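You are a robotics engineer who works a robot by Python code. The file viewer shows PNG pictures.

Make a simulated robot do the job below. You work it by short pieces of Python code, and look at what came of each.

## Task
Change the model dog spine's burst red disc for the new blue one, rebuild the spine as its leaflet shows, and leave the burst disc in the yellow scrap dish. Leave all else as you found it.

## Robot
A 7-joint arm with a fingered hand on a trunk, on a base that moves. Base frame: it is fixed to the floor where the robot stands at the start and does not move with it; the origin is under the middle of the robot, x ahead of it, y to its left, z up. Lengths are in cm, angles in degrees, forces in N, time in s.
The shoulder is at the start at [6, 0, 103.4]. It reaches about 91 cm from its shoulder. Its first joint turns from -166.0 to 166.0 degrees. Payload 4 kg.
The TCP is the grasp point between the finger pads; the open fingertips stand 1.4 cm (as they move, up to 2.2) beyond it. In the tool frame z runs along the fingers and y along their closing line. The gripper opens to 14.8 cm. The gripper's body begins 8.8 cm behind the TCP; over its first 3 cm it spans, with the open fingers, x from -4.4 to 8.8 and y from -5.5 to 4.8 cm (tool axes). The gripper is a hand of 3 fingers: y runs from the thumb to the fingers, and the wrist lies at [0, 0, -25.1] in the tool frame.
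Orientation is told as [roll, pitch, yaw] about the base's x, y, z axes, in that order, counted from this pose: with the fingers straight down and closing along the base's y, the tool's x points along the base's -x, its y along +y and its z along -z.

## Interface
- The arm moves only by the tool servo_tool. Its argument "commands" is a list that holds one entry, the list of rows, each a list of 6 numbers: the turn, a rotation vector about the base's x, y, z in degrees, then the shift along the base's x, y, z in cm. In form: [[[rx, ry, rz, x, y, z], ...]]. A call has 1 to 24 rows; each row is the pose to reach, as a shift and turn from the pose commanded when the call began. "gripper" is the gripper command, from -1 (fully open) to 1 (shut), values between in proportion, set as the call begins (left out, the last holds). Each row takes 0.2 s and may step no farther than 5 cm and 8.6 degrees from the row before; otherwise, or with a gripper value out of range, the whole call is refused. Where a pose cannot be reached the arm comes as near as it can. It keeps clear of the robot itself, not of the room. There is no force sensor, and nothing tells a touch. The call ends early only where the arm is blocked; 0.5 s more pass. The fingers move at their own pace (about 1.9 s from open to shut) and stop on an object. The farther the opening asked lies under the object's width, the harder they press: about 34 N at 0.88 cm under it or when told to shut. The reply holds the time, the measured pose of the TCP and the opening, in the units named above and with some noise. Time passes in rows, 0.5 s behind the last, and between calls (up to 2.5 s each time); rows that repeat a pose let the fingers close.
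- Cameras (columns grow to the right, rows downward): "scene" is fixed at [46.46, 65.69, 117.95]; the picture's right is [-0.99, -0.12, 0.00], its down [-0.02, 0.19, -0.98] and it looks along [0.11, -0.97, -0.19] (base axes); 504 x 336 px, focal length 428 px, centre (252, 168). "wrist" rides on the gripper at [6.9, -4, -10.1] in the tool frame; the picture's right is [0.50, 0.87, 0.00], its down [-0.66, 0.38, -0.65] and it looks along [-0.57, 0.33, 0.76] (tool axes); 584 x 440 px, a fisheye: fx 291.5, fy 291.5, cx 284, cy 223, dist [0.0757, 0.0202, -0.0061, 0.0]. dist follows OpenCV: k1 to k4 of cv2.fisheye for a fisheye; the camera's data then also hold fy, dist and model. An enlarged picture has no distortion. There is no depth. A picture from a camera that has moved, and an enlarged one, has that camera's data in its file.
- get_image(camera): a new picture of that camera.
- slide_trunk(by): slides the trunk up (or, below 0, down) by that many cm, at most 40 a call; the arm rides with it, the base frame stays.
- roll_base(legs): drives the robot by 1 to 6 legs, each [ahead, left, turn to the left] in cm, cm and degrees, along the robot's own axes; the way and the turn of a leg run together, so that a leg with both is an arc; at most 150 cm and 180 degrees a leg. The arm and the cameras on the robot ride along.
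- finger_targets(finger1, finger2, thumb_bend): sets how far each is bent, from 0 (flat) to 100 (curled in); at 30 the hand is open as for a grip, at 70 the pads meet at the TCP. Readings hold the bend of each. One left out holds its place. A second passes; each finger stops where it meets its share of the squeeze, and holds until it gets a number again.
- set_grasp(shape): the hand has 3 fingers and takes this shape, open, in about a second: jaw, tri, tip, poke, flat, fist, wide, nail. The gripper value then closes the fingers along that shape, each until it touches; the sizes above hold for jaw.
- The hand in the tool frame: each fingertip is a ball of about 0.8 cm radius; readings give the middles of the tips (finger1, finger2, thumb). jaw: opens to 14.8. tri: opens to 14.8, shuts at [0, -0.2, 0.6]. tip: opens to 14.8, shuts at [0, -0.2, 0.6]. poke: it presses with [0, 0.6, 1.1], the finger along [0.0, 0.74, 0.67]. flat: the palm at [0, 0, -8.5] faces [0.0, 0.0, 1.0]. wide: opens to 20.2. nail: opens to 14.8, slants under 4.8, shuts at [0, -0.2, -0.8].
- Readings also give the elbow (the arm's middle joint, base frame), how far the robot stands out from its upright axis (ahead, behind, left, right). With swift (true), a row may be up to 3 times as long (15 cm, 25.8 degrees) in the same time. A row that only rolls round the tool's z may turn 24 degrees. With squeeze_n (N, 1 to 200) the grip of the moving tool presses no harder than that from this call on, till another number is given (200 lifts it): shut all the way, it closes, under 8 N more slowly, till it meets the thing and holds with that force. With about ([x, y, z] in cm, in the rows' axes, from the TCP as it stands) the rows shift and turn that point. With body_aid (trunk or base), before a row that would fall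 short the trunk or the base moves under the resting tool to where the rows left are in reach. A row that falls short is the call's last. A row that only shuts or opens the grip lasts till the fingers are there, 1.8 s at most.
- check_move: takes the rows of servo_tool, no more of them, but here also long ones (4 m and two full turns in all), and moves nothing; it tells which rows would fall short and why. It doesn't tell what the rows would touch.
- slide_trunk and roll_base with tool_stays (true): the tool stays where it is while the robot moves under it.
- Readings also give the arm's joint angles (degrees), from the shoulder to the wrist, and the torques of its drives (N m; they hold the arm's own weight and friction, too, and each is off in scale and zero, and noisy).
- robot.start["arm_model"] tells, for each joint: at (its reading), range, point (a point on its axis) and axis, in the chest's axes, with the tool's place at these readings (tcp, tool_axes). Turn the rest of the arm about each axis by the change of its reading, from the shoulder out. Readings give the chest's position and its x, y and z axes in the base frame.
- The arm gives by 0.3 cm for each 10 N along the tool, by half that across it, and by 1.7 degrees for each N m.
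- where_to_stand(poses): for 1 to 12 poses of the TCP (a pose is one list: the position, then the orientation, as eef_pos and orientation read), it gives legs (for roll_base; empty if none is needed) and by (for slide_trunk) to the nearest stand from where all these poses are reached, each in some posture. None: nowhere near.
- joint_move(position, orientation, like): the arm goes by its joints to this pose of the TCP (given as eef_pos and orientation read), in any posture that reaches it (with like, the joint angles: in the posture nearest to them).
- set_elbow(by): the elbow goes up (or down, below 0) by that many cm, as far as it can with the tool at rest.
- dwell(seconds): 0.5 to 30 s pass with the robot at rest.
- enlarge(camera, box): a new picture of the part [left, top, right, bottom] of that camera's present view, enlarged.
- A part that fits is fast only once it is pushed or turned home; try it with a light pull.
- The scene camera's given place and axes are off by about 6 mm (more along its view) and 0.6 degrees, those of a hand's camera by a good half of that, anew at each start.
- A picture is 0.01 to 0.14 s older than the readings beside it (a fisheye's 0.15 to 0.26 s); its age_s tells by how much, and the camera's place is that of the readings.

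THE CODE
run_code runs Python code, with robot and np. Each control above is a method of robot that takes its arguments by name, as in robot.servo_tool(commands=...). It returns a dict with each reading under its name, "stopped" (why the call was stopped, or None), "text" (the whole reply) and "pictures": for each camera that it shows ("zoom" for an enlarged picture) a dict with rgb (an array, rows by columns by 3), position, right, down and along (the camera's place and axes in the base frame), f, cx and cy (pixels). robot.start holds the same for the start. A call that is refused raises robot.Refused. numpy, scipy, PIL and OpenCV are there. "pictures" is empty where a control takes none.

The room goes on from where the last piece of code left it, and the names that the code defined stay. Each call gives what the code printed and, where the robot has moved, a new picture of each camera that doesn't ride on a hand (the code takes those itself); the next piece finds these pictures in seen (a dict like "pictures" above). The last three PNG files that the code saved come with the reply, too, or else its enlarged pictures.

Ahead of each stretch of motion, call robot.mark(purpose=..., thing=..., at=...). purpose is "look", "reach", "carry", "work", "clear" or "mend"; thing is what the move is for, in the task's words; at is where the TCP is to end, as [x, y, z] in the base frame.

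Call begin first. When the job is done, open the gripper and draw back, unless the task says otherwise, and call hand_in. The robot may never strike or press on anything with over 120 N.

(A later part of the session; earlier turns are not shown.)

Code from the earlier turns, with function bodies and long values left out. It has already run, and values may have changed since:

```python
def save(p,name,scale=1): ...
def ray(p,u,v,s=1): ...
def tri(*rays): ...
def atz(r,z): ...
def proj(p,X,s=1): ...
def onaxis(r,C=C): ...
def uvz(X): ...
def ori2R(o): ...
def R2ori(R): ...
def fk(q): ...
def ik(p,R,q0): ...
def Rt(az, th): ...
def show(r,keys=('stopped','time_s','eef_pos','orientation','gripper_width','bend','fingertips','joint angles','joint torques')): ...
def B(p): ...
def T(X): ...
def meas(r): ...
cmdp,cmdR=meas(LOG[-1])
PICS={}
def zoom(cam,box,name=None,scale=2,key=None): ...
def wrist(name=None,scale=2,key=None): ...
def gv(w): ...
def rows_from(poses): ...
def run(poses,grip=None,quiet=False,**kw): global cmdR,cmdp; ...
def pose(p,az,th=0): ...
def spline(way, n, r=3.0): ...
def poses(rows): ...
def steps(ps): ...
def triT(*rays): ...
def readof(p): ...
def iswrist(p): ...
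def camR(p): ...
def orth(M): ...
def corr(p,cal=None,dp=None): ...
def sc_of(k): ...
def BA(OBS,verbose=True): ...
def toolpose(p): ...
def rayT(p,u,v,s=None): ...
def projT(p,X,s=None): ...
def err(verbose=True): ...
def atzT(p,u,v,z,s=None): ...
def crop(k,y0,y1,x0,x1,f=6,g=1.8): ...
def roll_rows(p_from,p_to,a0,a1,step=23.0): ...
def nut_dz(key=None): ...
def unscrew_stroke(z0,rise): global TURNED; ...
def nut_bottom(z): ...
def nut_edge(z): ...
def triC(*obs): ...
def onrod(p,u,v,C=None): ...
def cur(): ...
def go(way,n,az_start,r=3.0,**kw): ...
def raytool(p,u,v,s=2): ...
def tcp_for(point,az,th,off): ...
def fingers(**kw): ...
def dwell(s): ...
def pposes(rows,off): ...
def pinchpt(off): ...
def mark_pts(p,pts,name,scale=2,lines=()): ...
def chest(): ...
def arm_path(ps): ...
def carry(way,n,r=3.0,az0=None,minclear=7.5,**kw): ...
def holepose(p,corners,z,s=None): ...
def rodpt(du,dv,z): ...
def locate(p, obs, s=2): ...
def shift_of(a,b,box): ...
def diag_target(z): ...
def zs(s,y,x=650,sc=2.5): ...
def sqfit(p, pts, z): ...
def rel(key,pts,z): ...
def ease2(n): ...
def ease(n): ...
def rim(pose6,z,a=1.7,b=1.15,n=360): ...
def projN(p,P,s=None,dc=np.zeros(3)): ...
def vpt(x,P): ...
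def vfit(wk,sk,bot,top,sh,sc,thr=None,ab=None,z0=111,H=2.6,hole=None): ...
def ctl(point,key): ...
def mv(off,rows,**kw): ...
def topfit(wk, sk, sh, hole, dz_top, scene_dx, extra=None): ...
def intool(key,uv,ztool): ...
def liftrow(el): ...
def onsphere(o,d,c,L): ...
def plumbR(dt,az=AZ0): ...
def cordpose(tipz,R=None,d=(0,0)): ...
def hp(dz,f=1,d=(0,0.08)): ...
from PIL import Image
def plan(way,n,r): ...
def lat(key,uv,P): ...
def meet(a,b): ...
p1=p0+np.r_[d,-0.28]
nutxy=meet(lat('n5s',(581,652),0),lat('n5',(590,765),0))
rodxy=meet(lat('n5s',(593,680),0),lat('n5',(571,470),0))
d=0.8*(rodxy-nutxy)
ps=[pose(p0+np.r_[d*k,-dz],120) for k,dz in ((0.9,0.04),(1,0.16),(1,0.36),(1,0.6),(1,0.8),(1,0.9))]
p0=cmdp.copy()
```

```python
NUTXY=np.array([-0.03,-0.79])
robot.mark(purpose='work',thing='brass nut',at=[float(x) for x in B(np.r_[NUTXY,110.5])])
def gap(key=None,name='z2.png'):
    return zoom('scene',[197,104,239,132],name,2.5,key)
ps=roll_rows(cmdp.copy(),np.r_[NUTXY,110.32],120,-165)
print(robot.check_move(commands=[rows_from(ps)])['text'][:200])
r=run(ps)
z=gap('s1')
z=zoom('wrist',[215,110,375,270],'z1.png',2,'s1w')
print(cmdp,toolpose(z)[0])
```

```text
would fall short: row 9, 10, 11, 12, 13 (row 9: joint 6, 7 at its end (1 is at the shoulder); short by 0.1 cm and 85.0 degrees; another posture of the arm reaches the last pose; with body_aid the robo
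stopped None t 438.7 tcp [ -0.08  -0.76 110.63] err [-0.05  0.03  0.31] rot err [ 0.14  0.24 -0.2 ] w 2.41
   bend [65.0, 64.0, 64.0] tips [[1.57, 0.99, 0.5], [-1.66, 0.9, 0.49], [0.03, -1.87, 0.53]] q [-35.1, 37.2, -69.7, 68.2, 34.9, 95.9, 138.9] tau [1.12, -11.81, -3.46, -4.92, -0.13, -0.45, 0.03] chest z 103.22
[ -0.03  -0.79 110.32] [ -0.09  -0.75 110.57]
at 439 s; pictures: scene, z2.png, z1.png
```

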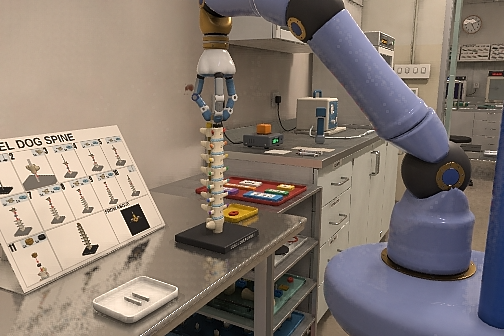

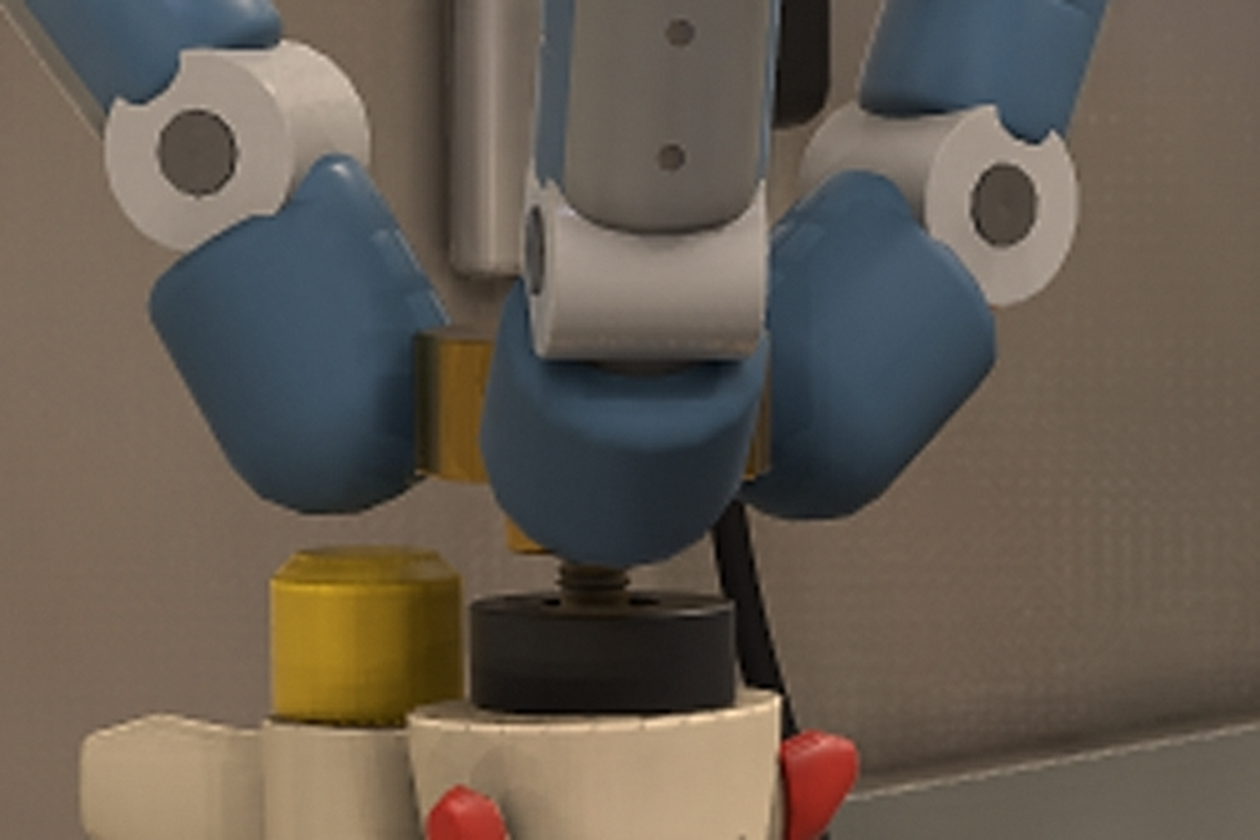

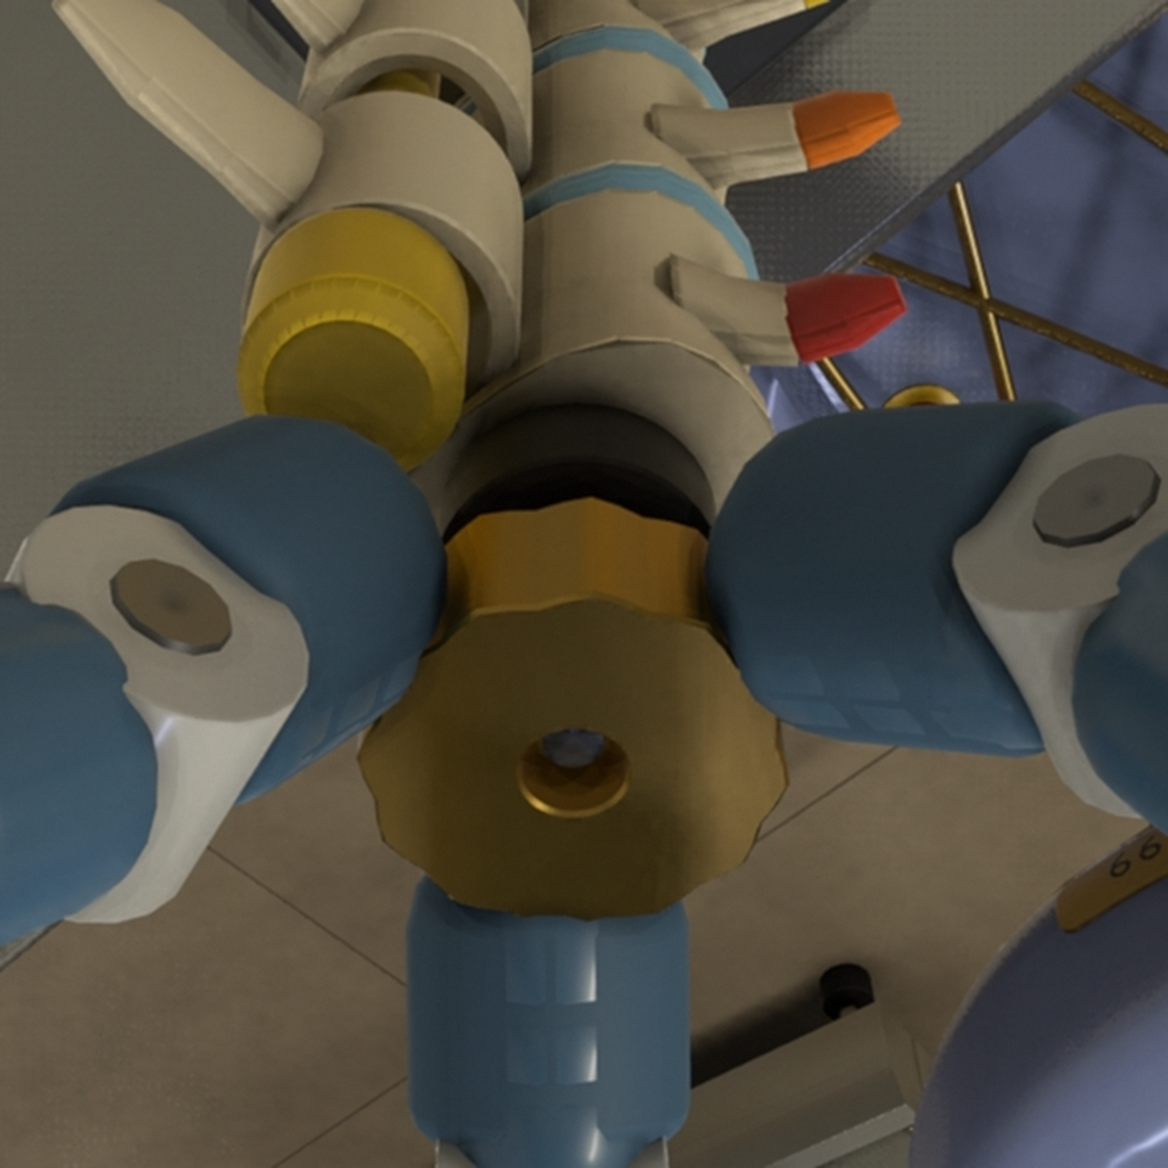

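```python
def stroke(zg,dz,a_from=165,a_to=-165,sq=10,zback=110.5):
    a0=AZNOW[0]; pa=cmdp.copy(); pm=np.r_[NUTXY,max(zback,zg)]; pb=np.r_[NUTXY,zg]
    rr=roll_rows(pm,pm,a0,a_from); n=len(rr)
    rr=[(p+(pa-pm)*max(0,1-(i+1)/2)+(pb-pm)*max(0,(i-(n-3))/2),R) for i,(p,R) in enumerate(rr)]
    r=run([(pa,cmdR.copy())]+rr,grip=gv(3.8)); AZNOW[0]=a_from
    assert not r['stopped']
    r=run([pose(pb,a_from)]*3+roll_rows(pb,pb+[0,0,dz],a_from,a_to),grip=1,squeeze_n=sq); AZNOW[0]=a_to
    assert not r['stopped']
    return r
AZNOW=[-165]
r=stroke(110.44,-0.06); gap('s2','z1.png')
assert 2.0<r['gripper_width']<2.7
r=stroke(110.44,-0.06); gap('s3','z2.png')
z=zoom('wrist',[215,110,375,270],'z3.png',2,'s3w')
```

```text
stopped None t 443.5 tcp [ -0.09  -0.87 110.64] err [-0.06 -0.08  0.2 ] rot err [-0.01 -0.41 -0.2 ] w 3.86
   bend [60.0, 60.0, 60.0] tips [[2.29, 1.26, 0.52], [-2.27, 1.25, 0.54], [0.01, -2.71, 0.57]] q [-0.4, 23.0, -5.3, 68.6, 2.1, 88.1, -169.8] tau [0.84, -14.05, -0.12, -6.7, 0.07, 0.05, 0.02] chest z 103.23
stopped None t 448.7 tcp [  0.03  -0.73 110.44] err [0.06 0.06 0.06] rot err [ 0.12 -0.07 -0.  ] w 2.26
   bend [64.0, 64.0, 65.0] tips [[1.75, 1.0, 0.59], [-1.78, 0.89, 0.63], [-0.05, -1.81, 0.57]] q [-35.3, 36.6, -69.0, 68.8, 34.1, 95.2, 139.1] tau [0.92, -12.87, -3.96, -5.14, -0.25, 0.24, -0.03] chest z 103.48
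stopped None t 453.4 tcp [ -0.11  -0.88 110.58] err [-0.08 -0.09  0.14] rot err [ 0.17 -0.15 -0.1 ] w 3.93
   bend [60.0, 60.0, 59.0] tips [[2.41, 1.39, 0.45], [-2.44, 1.33, 0.6], [-0.02, -2.74, 0.57]] q [-1.4, 23.2, -6.8, 68.4, 2.8, 88.4, -170.2] tau [0.68, -13.88, 0.11, -6.77, -0.03, 0.11, -0.03] chest z 103.43
stopped None t 458.5 tcp [  0.02  -0.84 110.54] err [ 0.05 -0.05  0.16] rot err [ 0.22 -0.05 -0.2 ] w 2.32
   bend [64.0, 63.0, 64.0] tips [[1.59, 1.01, 0.57], [-1.76, 0.98, 0.57], [-0.01, -1.8, 0.48]] q [-35.4, 37.3, -70.1, 68.5, 35.2, 95.7, 138.7] tau [0.77, -14.07, -3.86, -6.67, 0.14, -0.38, -0.04] chest z 103.25
at 459 s; pictures: scene, z1.png, z2.png, z3.png
```

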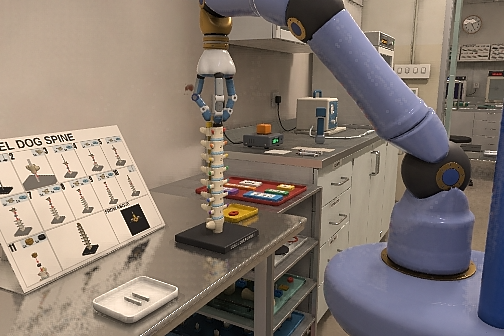

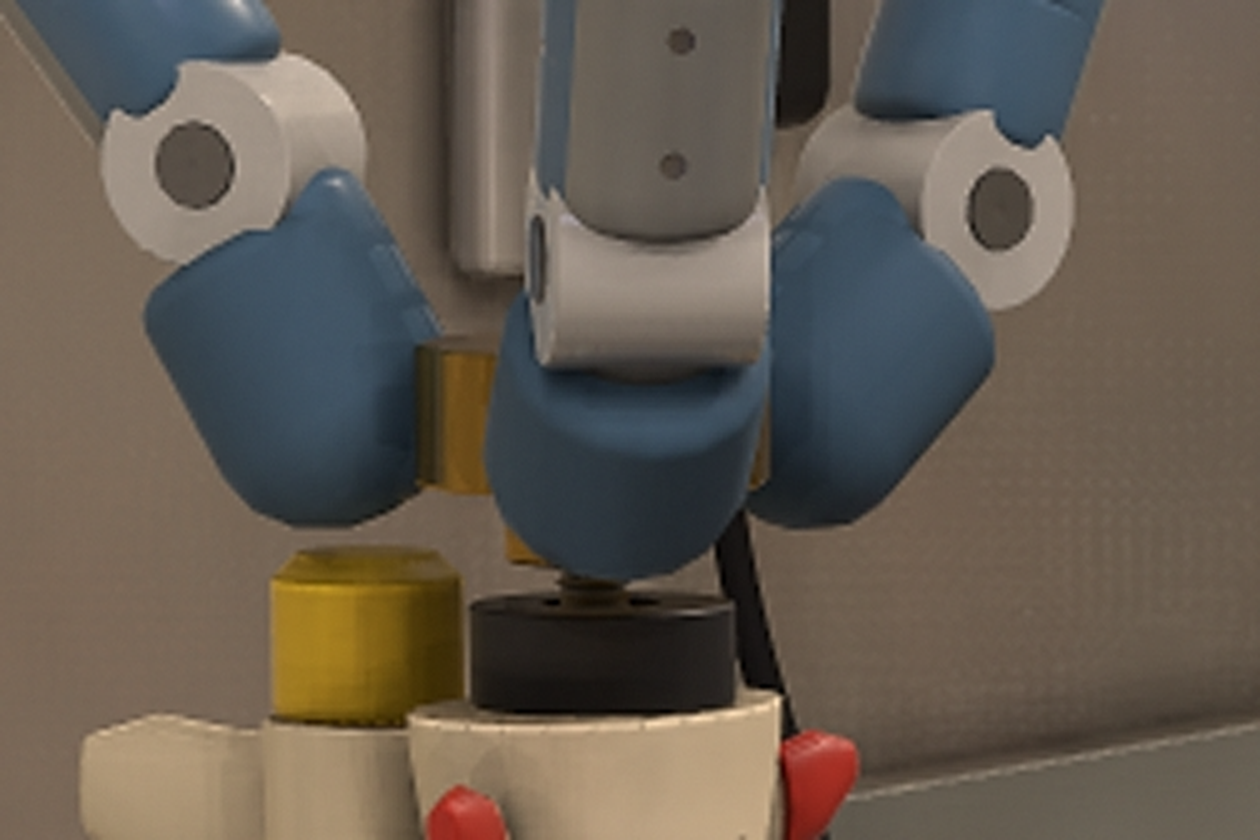

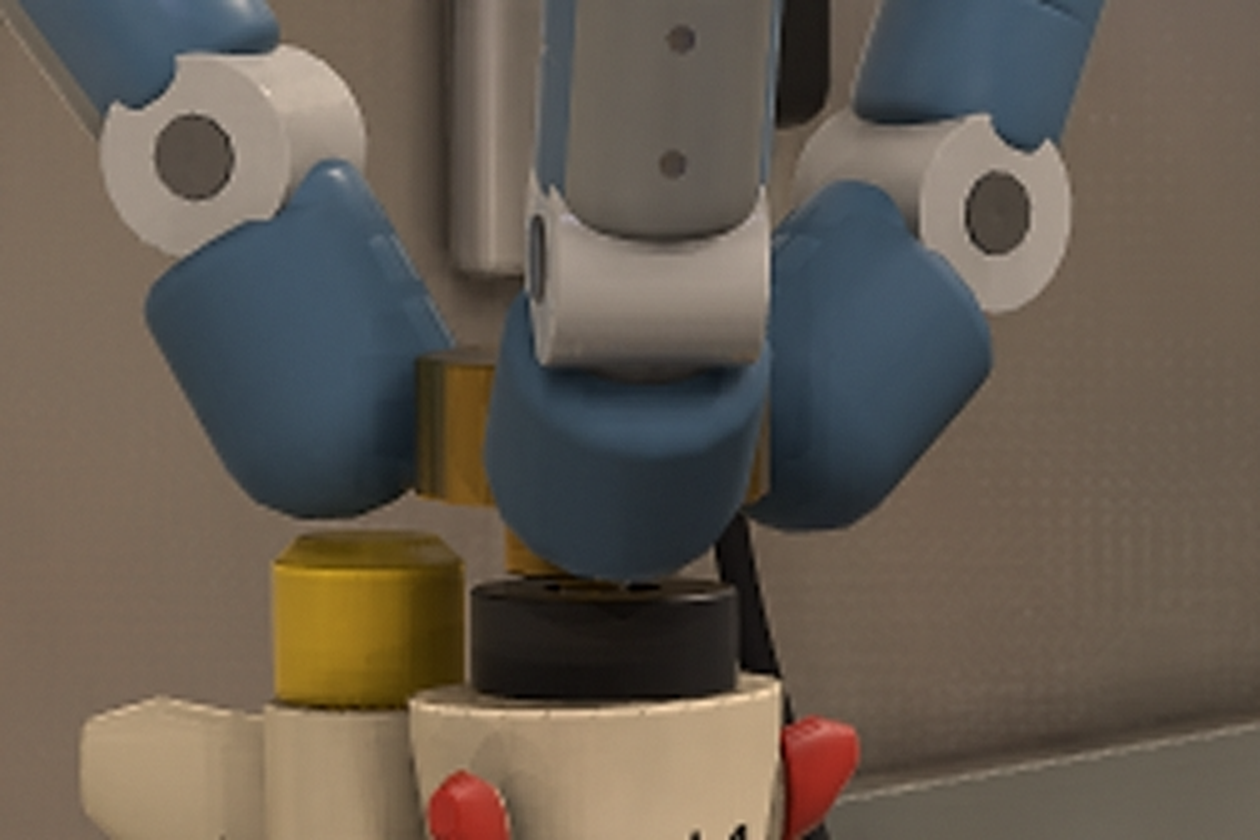

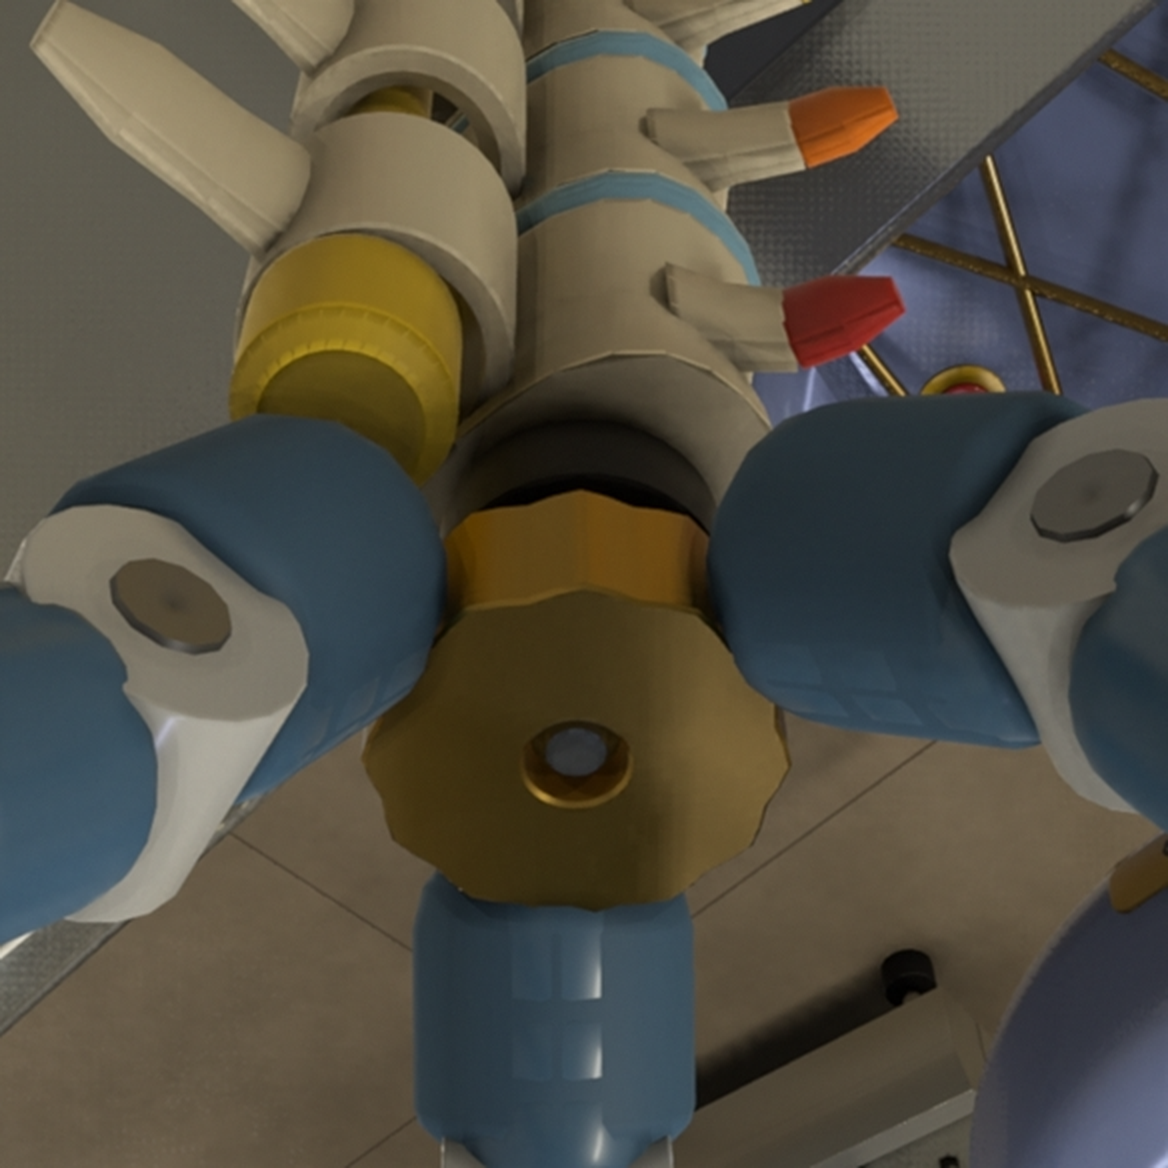

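```python
a=zoom('scene',[180,115,255,165],'z1.png',2.5,'c1')
b=zoom('scene',[180,155,255,205],'z2.png',2.5,'c2')
c=zoom('scene',[170,195,266,259],'z3.png',2.5,'c3')
print(list(PICS.keys()))
```

```text
['w1a', 'w1b', 'w1c', 'w1d', 'w2', 'w2a', 's2a', 'w2b', 'w3', 'w3a', 's3a', 'w3b', 'w3c', 'w3d', 'wa', 'wb', 'za', 'zb', 'zc', 'zd', 'ze', 'zf', 'zg', 'zj', 'w4a', 's4a', 'w5a', 's5stand', 'w6a', 's6a', 's6stand', 'w7a', 's7a', 's7stand', 'w8a', 's8a', 'w9a', 's9a', 'w10a', 's10a', 'w11a', 's11a', 's12a', 's13a', 'w13a', 's14a', 'w14a', 'w15a', 's15a', 'w16a', 's16a', 'w17a', 'w18a', 's18a', 's19a', 'w20a', 's20a', 'w21a', 's21a', 's22a', 'w22a', 's23a', 'w23a', 'w24a', 's24a', 'w25a', 's25a', 's26a', 'w27a', 'w28a', 's28a', 'w29a', 's29a', 'w30a', 's30a', 'w31a', 's31a', 'w32a', 's32a', 's32b', 'w33', 's33a', 's33b', 'w34', 's34a', 'w34a', 'w34b', 'w34d', 'w35', 's35a', 's35b', 'w35a', 'w36a', 's36a', 'w37a', 'w38a', 's38a', 'w39a', 's39a', 'w40a', 's40a', 's41a', 'w42a', 's42a', 'w43a', 'w44a', 's44a', 'w45a', 's45a', 'w46a', 's46a', 's47a', 'w48a', 'w49a', 's49a', 'w50a', 's50a', 'w51a', 's51a', 's52a', 's52stand', 'w53a', 's53a', 'w54a', 'w55a', 's55a', 'w56a', 's56a', 'w57a', 's57a', 'c0', 'c1', 'l3a', 'l3b', 'l3c', 'l4a', 'l4s', 'l4b', 'l4c', 'l4d', 'l4e', 'l4s2', 'l4f', 'l4g', 'l4h', 'r0', 'r0s', 'park', 'r1', 'r1s', 'r2', 'r3', 'r3s', 'r4', 'r4s', 'r5', 'r5s', 'r6', 'r6s', 'b0', 'b0s', 'b1', 'b1s', 'b2', 'b3', 'b3s', 'b4', 'b4s', 'b5', 'b5s', 'b6', 'b6s', 'b7', 'b7s', 'b8', 'b8s', 'b9s', 'm0', 'm1', 'm2', 'm3', 'm4', 'm4s', 'm5', 'm6', 'm6s', 'm7', 'm7s', 'm8', 'm8s', 'm9', 'm9s', 'm10', 'm10s', 'm11s', 'n0', 'n1', 'n2', 'n3', 'n3s', 'n4', 'n4s', 'n5', 'n5s', 'n6', 'n6s', 'o0', 'n7s', 'o1', 'o2', 'o3', 'o3s', 'o4', 'o4s', 'o5', 'o5s', 'o6', 'o6s', 'o7', 'o7s', 'p0',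 'p0s', 'p1', 'p2', 'p3', 'p3s', 'p4', 'p4s', 'p5', 'p5s', 'p6', 'p6s', 'cord_s', 'q0', 'q0w', 'q0s', 'q1', 'q1s', 'q2', 'q2s', 'q3', 'q3s', 'q4', 'q4s', 'q5', 'q5w', 'q5s', 'q5t', 'q6t', 'q6', 'q6s', 'q7', 'q7s', 'q8', 'q8s', 'q8f', 'q9s', 'q10', 'q10s', 't0', 't0s', 't1', 't1s', 't2', 't2s', 't3s', 't4', 't4s', 'sp1', 'sp1s', 'sp2s', 'sp2', 'sp3s', 'sp3', 'sp4s', 'sp5s', 'sp5', 'n1s', 'n2s', 'm1s', 'm1b', 'm2s', 'm3s', 'm5s', 'n7', 's1', 's1w', 's2', 's3', 's3w', 'c2', 'c3']
at 459 s; pictures: z1.png, z2.png, z3.png
```

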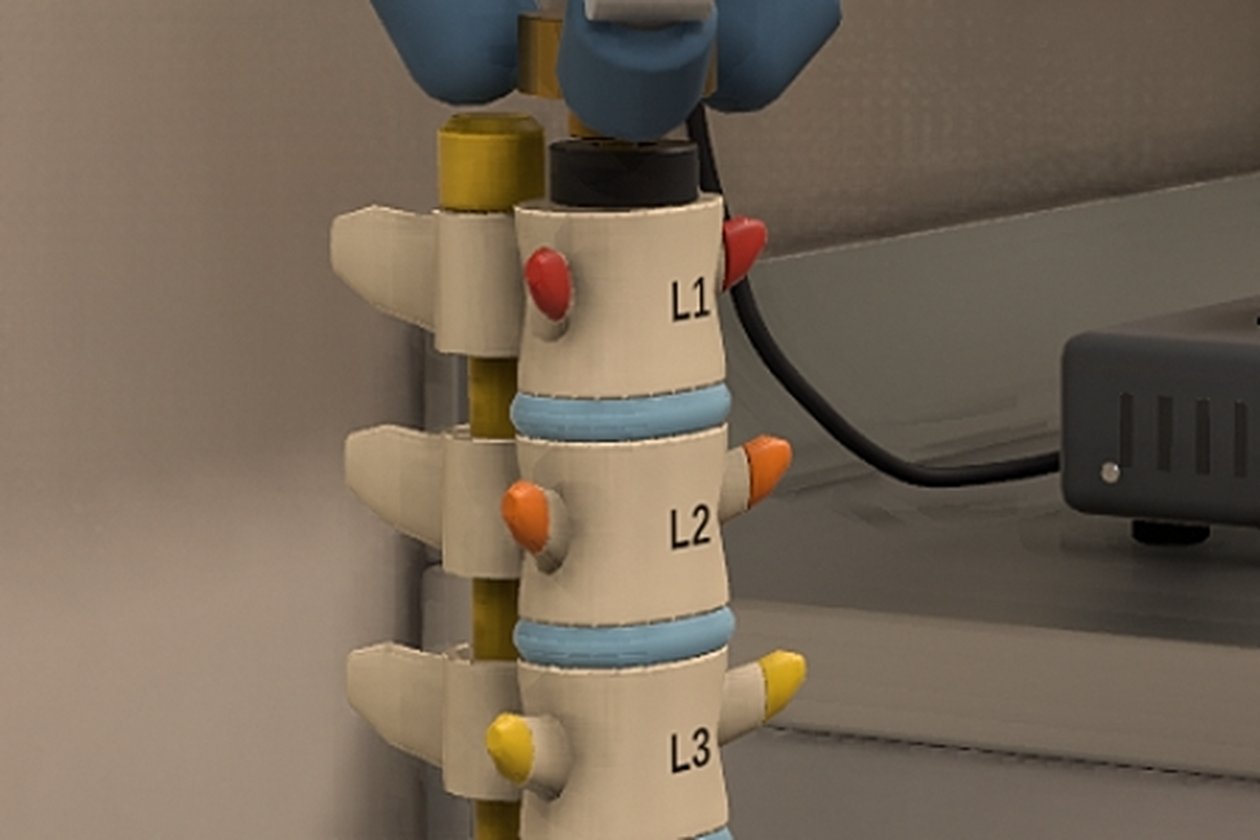

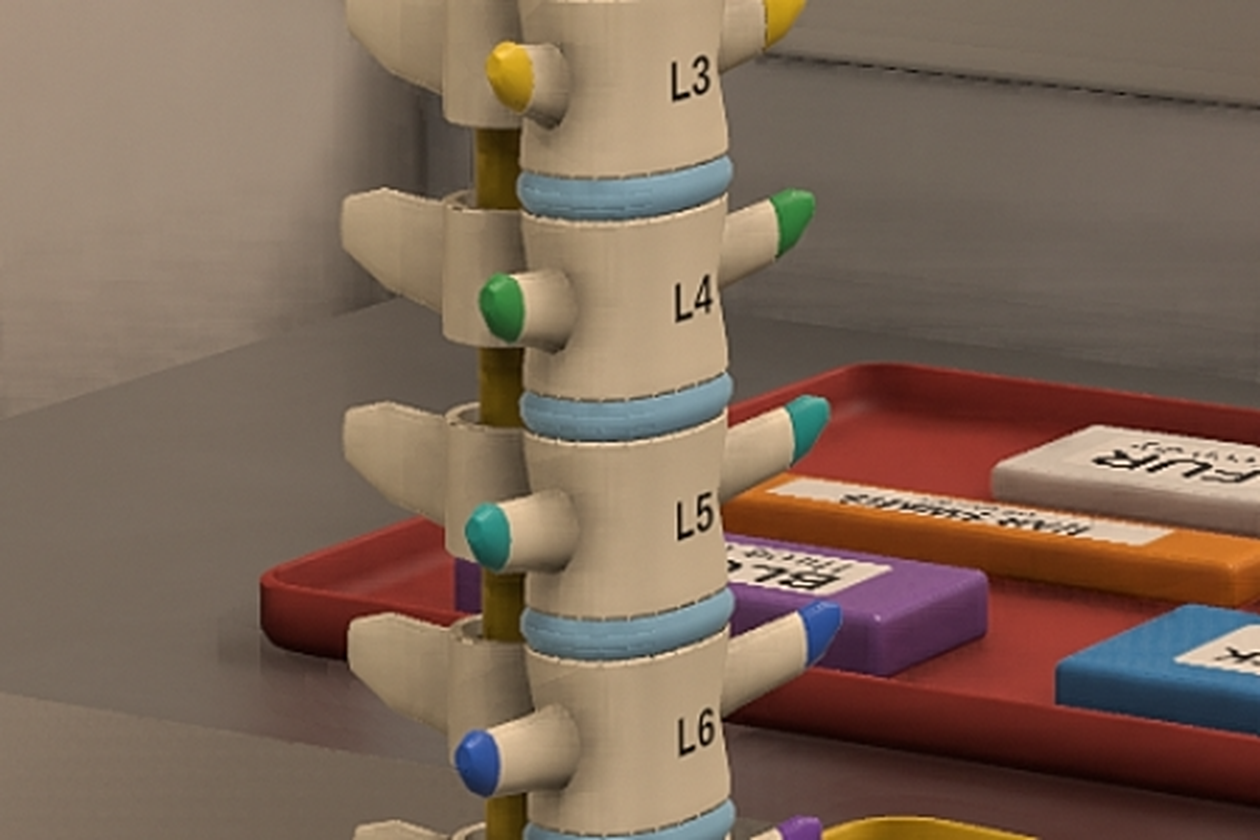

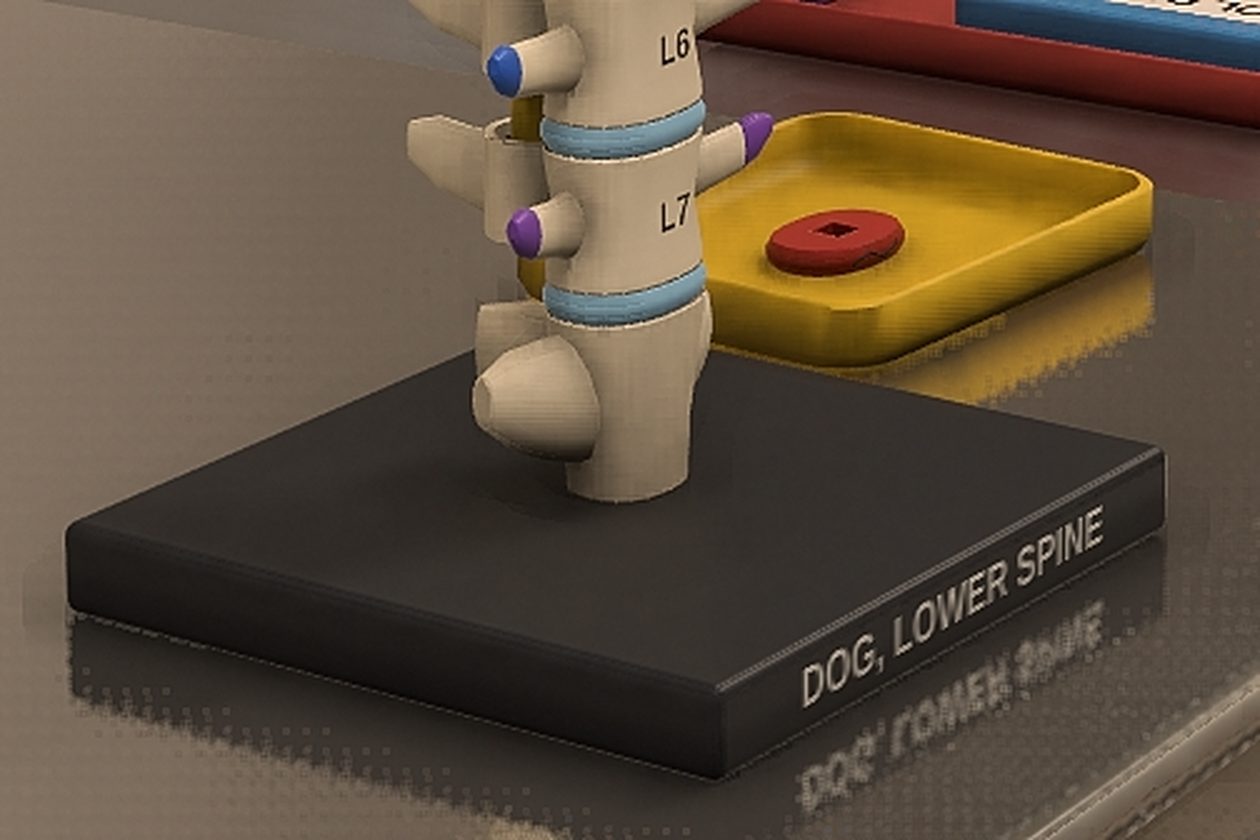

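```python
import cv2
def KR(p):
    K=np.array([[p['f'],0,p['cx']],[0,p['f'],p['cy']],[0,0,1.]]); R=np.array([p['right'],p['down'],p['along']],float); return K,R
def warp(pa,pb,s=1):
    Ka,Ra=KR(pa);Kb,Rb=KR(pb); S=np.diag([s,s,1.]); H=S@Kb@Rb@np.linalg.inv(Ra)@np.linalg.inv(Ka)
    return cv2.warpPerspective(pa['rgb'],H,(int(pb['rgb'].shape[1]*s),int(pb['rgb'].shape[0]*s)),flags=cv2.INTER_CUBIC)
sc=robot.get_image(camera='scene')['pictures']['scene']; K0,Rs=KR(sc)
for k,p in PICS.items():
    if np.linalg.norm(np.array(p['position'])-np.array(sc['position']))<1:
        K,R=KR(p); H=K0@Rs@np.linalg.inv(R)@np.linalg.inv(K); c=[H@np.array([x,y,1]) for x,y in ((0,0),(504,336))]
        bx=np.r_[c[0][:2]/c[0][2],c[1][:2]/c[1][2]].round(0)
        if bx[0]<215<bx[2] and bx[1]<135<bx[3]: print(k,bx,p.get('read'),end=' | ')
```

```text
s2a [160.  20. 340. 140.] 1 | s3a [175.  85. 259. 141.] 2 | zd [160. 112. 274. 188.] None | zj [186. 110. 246. 150.] None | s4a [175.  95. 259. 151.] 3 | s6a [175.  95. 259. 151.] 5 | s7a [175.  95. 259. 151.] 6 | s8a [175.  95. 259. 151.] 7 | s9a [175.  95. 259. 151.] 9 | s10a [189. 105. 245. 142.] 10 | s11a [189. 105. 245. 142.] 12 | s12a [189. 105. 245. 142.] 13 | s13a [189. 105. 245. 142.] 17 | s14a [189. 105. 245. 142.] 19 | s18a [182. 100. 252. 147.] 23 | s19a [182. 100. 252. 147.] 24 | s20a [182. 100. 252. 147.] 25 | s21a [182.  95. 252. 142.] 26 | s22a [182. 100. 252. 147.] 27 | s23a [182. 100. 252. 147.] 28 | s24a [182.  95. 252. 142.] 29 | s28a [150.  60. 315. 170.] 34 | s29a [182. 100. 252. 147.] 36 | s30a [182. 100. 252. 147.] 37 | s31a [182. 100. 252. 147.] 40 | s32a [115.  95. 325. 235.] 41 | s33a [117.  -0. 343. 150.] 42 | s33b [182.  95. 252. 142.] 42 | s36a [182. 100. 252. 147.] 45 | s38a [182. 105. 252. 152.] 48 | s39a [182.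  95. 252. 142.] 49 | s44a [182. 118. 252. 165.] 55 | s45a [182.  95. 252. 142.] 56 | s49a [165.  85. 300. 175.] 63 | s50a [182. 128. 252. 175.] 65 | s51a [182. 100. 252. 147.] 66 | s52a [182. 128. 252. 175.] 66 | s53a [165.  85. 300. 175.] 68 | s55a [182. 128. 252. 175.] 70 | s56a [182. 128. 252. 175.] 71 | s57a [182. 100. 252. 147.] 72 | c0 [141.  70. 299. 175.] 72 | c1 [180. 115. 255. 165.] 182 | l4s2 [182.  90. 252. 137.] 80 | b6s [196. 108. 240. 137.] 99 | b7s [196. 108. 240. 137.] 100 | m8s [190. 102. 242. 137.] 109 | m9s [190. 108. 242. 143.] 110 | o6s [190. 102. 242. 137.] 128 | o7s [190. 120. 242. 155.] 129 | p0s [182. 108. 252. 155.] 131 | p6s [190. 106. 242. 141.] 137 | q5s [ 60.  80. 300. 240.] 146 | q7s [175. 110. 250. 160.] 148 | q8s [185. 105. 245. 145.] 149 | q8f [116. 110. 319. 245.] 149 | q9s [185. 105. 245. 145.] 150 | q10s [185. 105. 245. 145.] 151 | sp3s [190. 102. 242. 137.] 161 | sp4s [190. 102. 242. 137.] 162 | sp5s [190. 102. 242. 137.] 163 |
at 459 s; pictures: none, as the robot has not moved
```

```python
def vshift(pa,pb,roi):
    A=warp(pa,pb,2).astype(np.float32); Bm=warp(pb,pb,2).astype(np.float32)
    x0,y0,x1,y1=[int(v*2/2.5) for v in roi]
    t=Bm[y0:y1,x0:x1]; m=20; S=A[max(0,y0-m):y1+m,x0-m:x1+m]
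    if S.min()<=0 and (S.sum(2)==0).mean()>0.02: return None
    res=cv2.matchTemplate(S,t,cv2.TM_CCOEFF_NORMED); _,mx,_,(i,j)=cv2.minMaxLoc(res)
    def sub(a,k): 
        if 0<k<len(a)-1: return k+0.5*(a[k-1]-a[k+1])/(a[k-1]-2*a[k]+a[k+1])
        return k
    dy=sub(res[:,i],j)-m; dx=sub(res[j],i)-m
    return round(float(dx),1),round(float(dy),1),round(mx,2)
# px per cm in c1 at scale 2
pc=PICS['c1']['f']*2/111.5; print(pc)
rois1={'L1':(650,260,730,335),'L2':(650,490,730,565),'L3':(650,715,730,790)}
for k in ['s3a','zd','s4a','s9a','s14a','s18a','s30a','q7s','q8f','q10s','sp3s','sp5s','s2']:
    print(k,{n:vshift(PICS[k],PICS['c1'],r) for n,r in rois1.items()})
rois2={'L3':(650,40,730,115),'L4':(655,265,735,340),'L5':(655,480,735,555),'L6':(655,695,735,770)}
for k in ['zd','q8f','s32a']:
    print(k,{n:vshift(PICS[k],PICS['c2'],r) for n,r in rois2.items()})
A=warp(PICS['s4a'],PICS['s3'],2.5); Image.fromarray(A).save('z1.png')
A=warp(PICS['s3a'],PICS['s3'],2.5); Image.fromarray(A).save('z2.png')
gap('s3b','z3.png')
```

```text
51.57488789237669
s3a {'L1': (-7.1, 5.8, 0.89), 'L2': None, 'L3': None}
zd {'L1': (-7.7, 5.4, 0.86), 'L2': (-4.8, 4.4, 0.95), 'L3': (-3.7, 3.9, 0.96)}
s4a {'L1': (-7.1, 5.8, 0.88), 'L2': (-4.7, 5.0, 0.96), 'L3': None}
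s9a {'L1': (-6.6, 6.6, 0.9), 'L2': (-4.6, 4.6, 0.94), 'L3': None}
s14a {'L1': (-6.2, 6.8, 0.92), 'L2': None, 'L3': None}
s18a {'L1': (-6.6, 6.8, 0.91), 'L2': None, 'L3': None}
s30a {'L1': (-6.8, 5.5, 0.9), 'L2': None, 'L3': None}
q7s {'L1': (0.2, 5.1, 0.97), 'L2': (0.2, 4.9, 0.98), 'L3': None}
q8f {'L1': (-2.9, 4.1, 0.88), 'L2': (-2.3, 3.5, 0.84), 'L3': (-2.2, 2.8, 0.84)}
q10s {'L1': (-0.8, 4.8, 0.95), 'L2': None, 'L3': None}
sp3s {'L1': (-0.7, 4.4, 0.97), 'L2': None, 'L3': None}
sp5s {'L1': (-0.0, 6.8, 0.98), 'L2': None, 'L3': None}
s2 {'L1': None, 'L2': None, 'L3': None}
zd {'L3': (-3.7, 3.9, 0.96), 'L4': (-4.3, 3.0, 0.92), 'L5': None, 'L6': None}
q8f {'L3': (-2.3, 2.8, 0.84), 'L4': (-2.0, 1.5, 0.84), 'L5': (-1.7, 0.2, 0.83), 'L6': (-2.0, -0.3, 0.84)}
s32a {'L3': (-2.9, 1.6, 0.77), 'L4': (-3.7, -0.1, 0.84), 'L5': (-3.9, -0.7, 0.77), 'L6': (-3.4, -0.9, 0.79)}
at 459 s; pictures: z1.png, z2.png, z3.png
```

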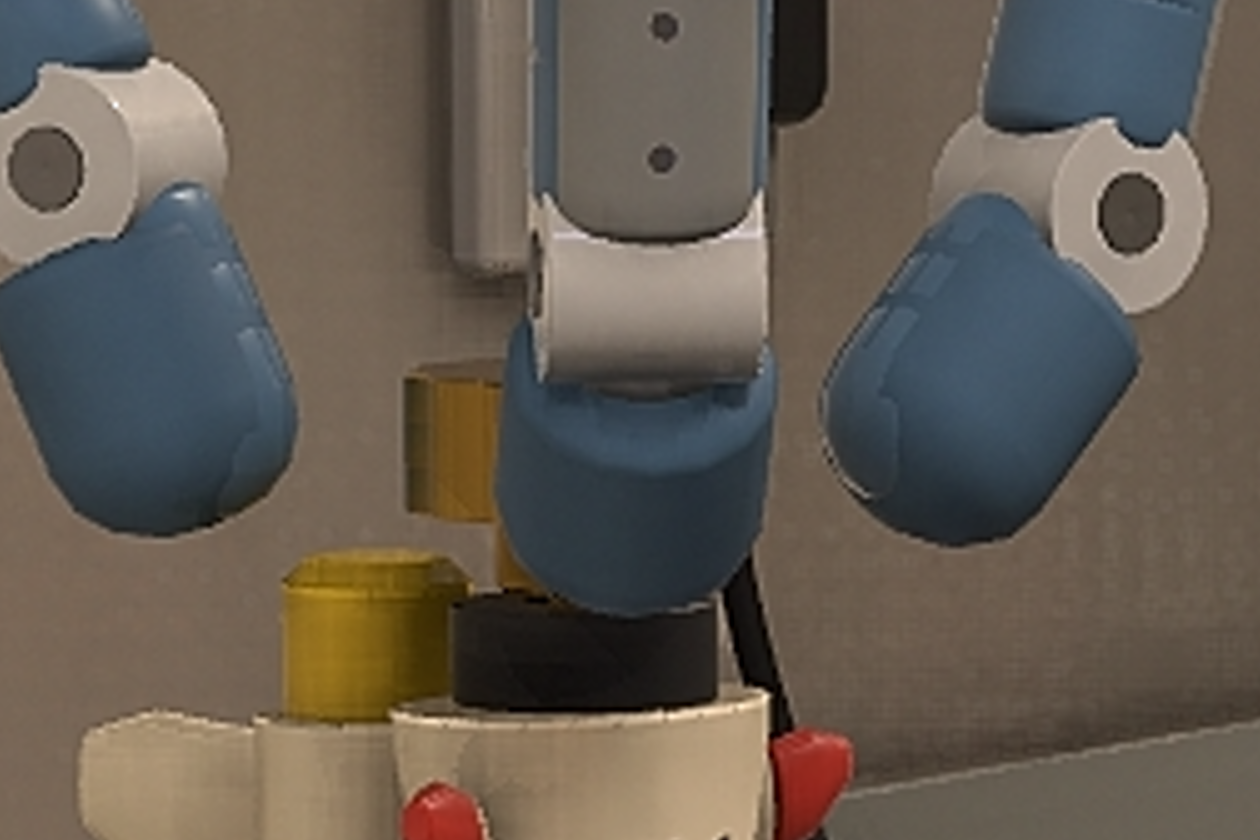

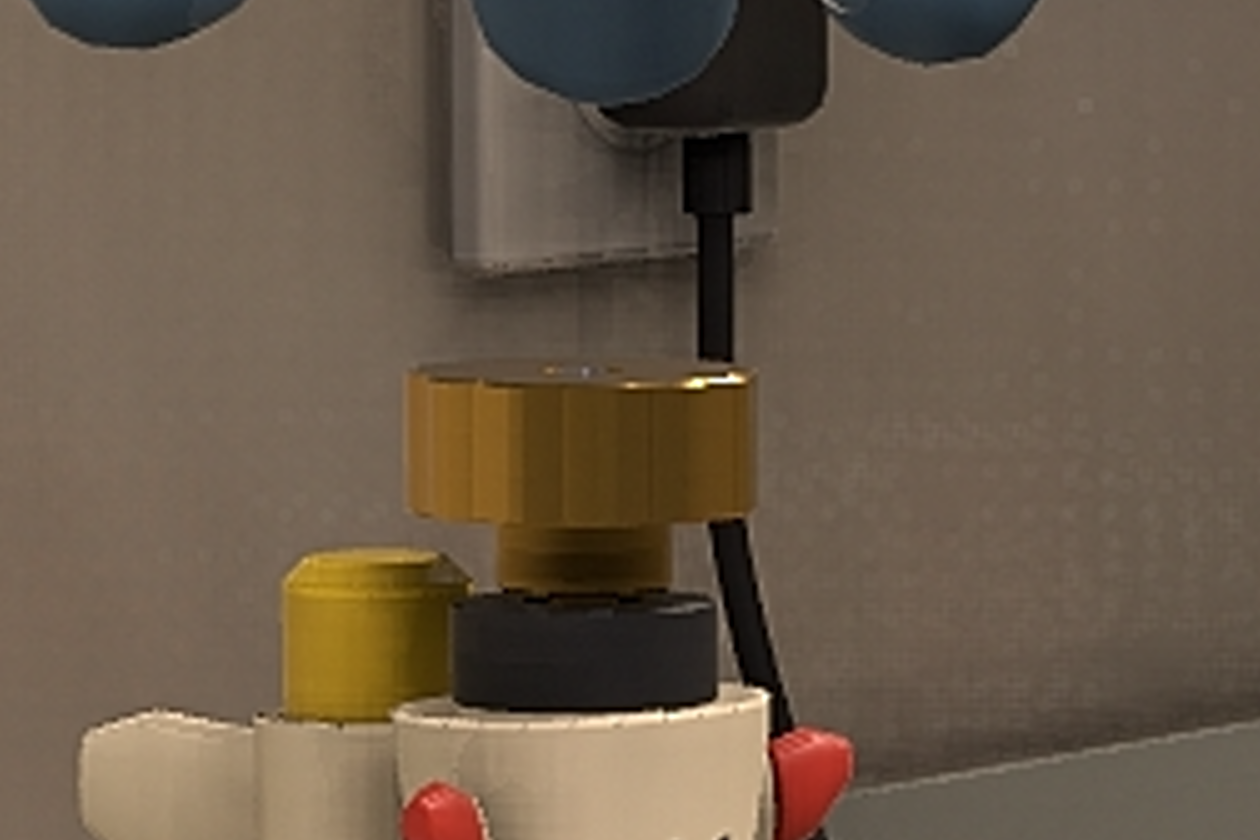

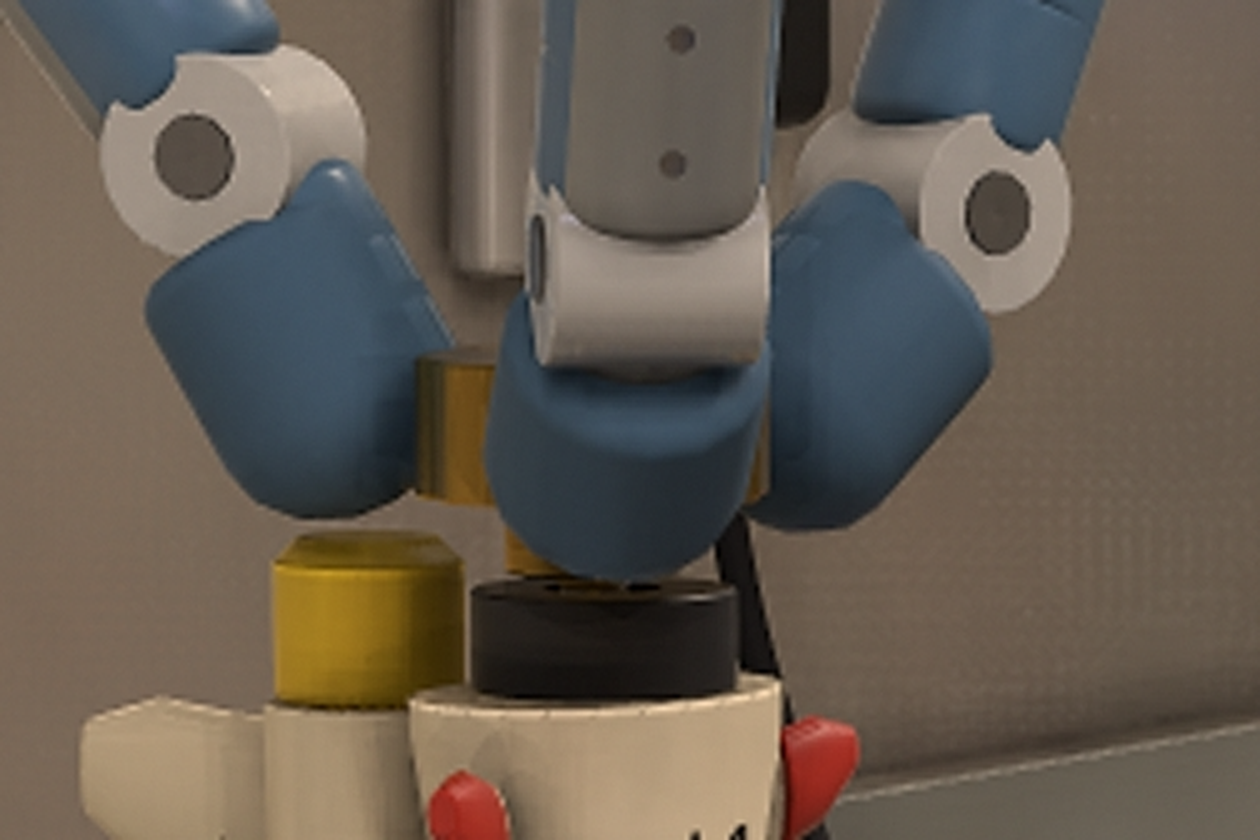

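```python
r=stroke(110.46,-0.06,a_from=162,zback=110.58); gap('s4','z2.png')
z=zoom('wrist',[215,110,375,270],'z3.png',2,'s4w')
```

```text
stopped None t 463.2 tcp [ -0.1   -0.8  110.61] err [-0.07 -0.01  0.15] rot err [ 0.29 -0.09  0.4 ] w 3.85
   bend [60.0, 60.0, 59.0] tips [[2.31, 1.33, 0.59], [-2.26, 1.33, 0.65], [-0.05, -2.6, 0.61]] q [-1.4, 23.2, -6.9, 68.4, 3.0, 88.5, -167.5] tau [0.05, -14.06, -0.2, -6.29, 0.06, -0.13, 0.0] chest z 103.26
stopped None t 468.3 tcp [ -0.15  -0.81 110.5 ] err [-0.12 -0.02  0.1 ] rot err [ 0.22 -0.05 -0.3 ] w 2.45
   bend [64.0, 64.0, 63.0] tips [[1.6, 1.01, 0.51], [-1.71, 0.96, 0.65], [-0.02, -1.81, 0.54]] q [-34.9, 36.8, -68.9, 68.3, 34.3, 95.7, 139.3] tau [1.68, -14.02, -4.73, -6.36, -0.1, -0.64, -0.11] chest z 103.21
at 468 s; pictures: scene, z2.png, z3.png
```

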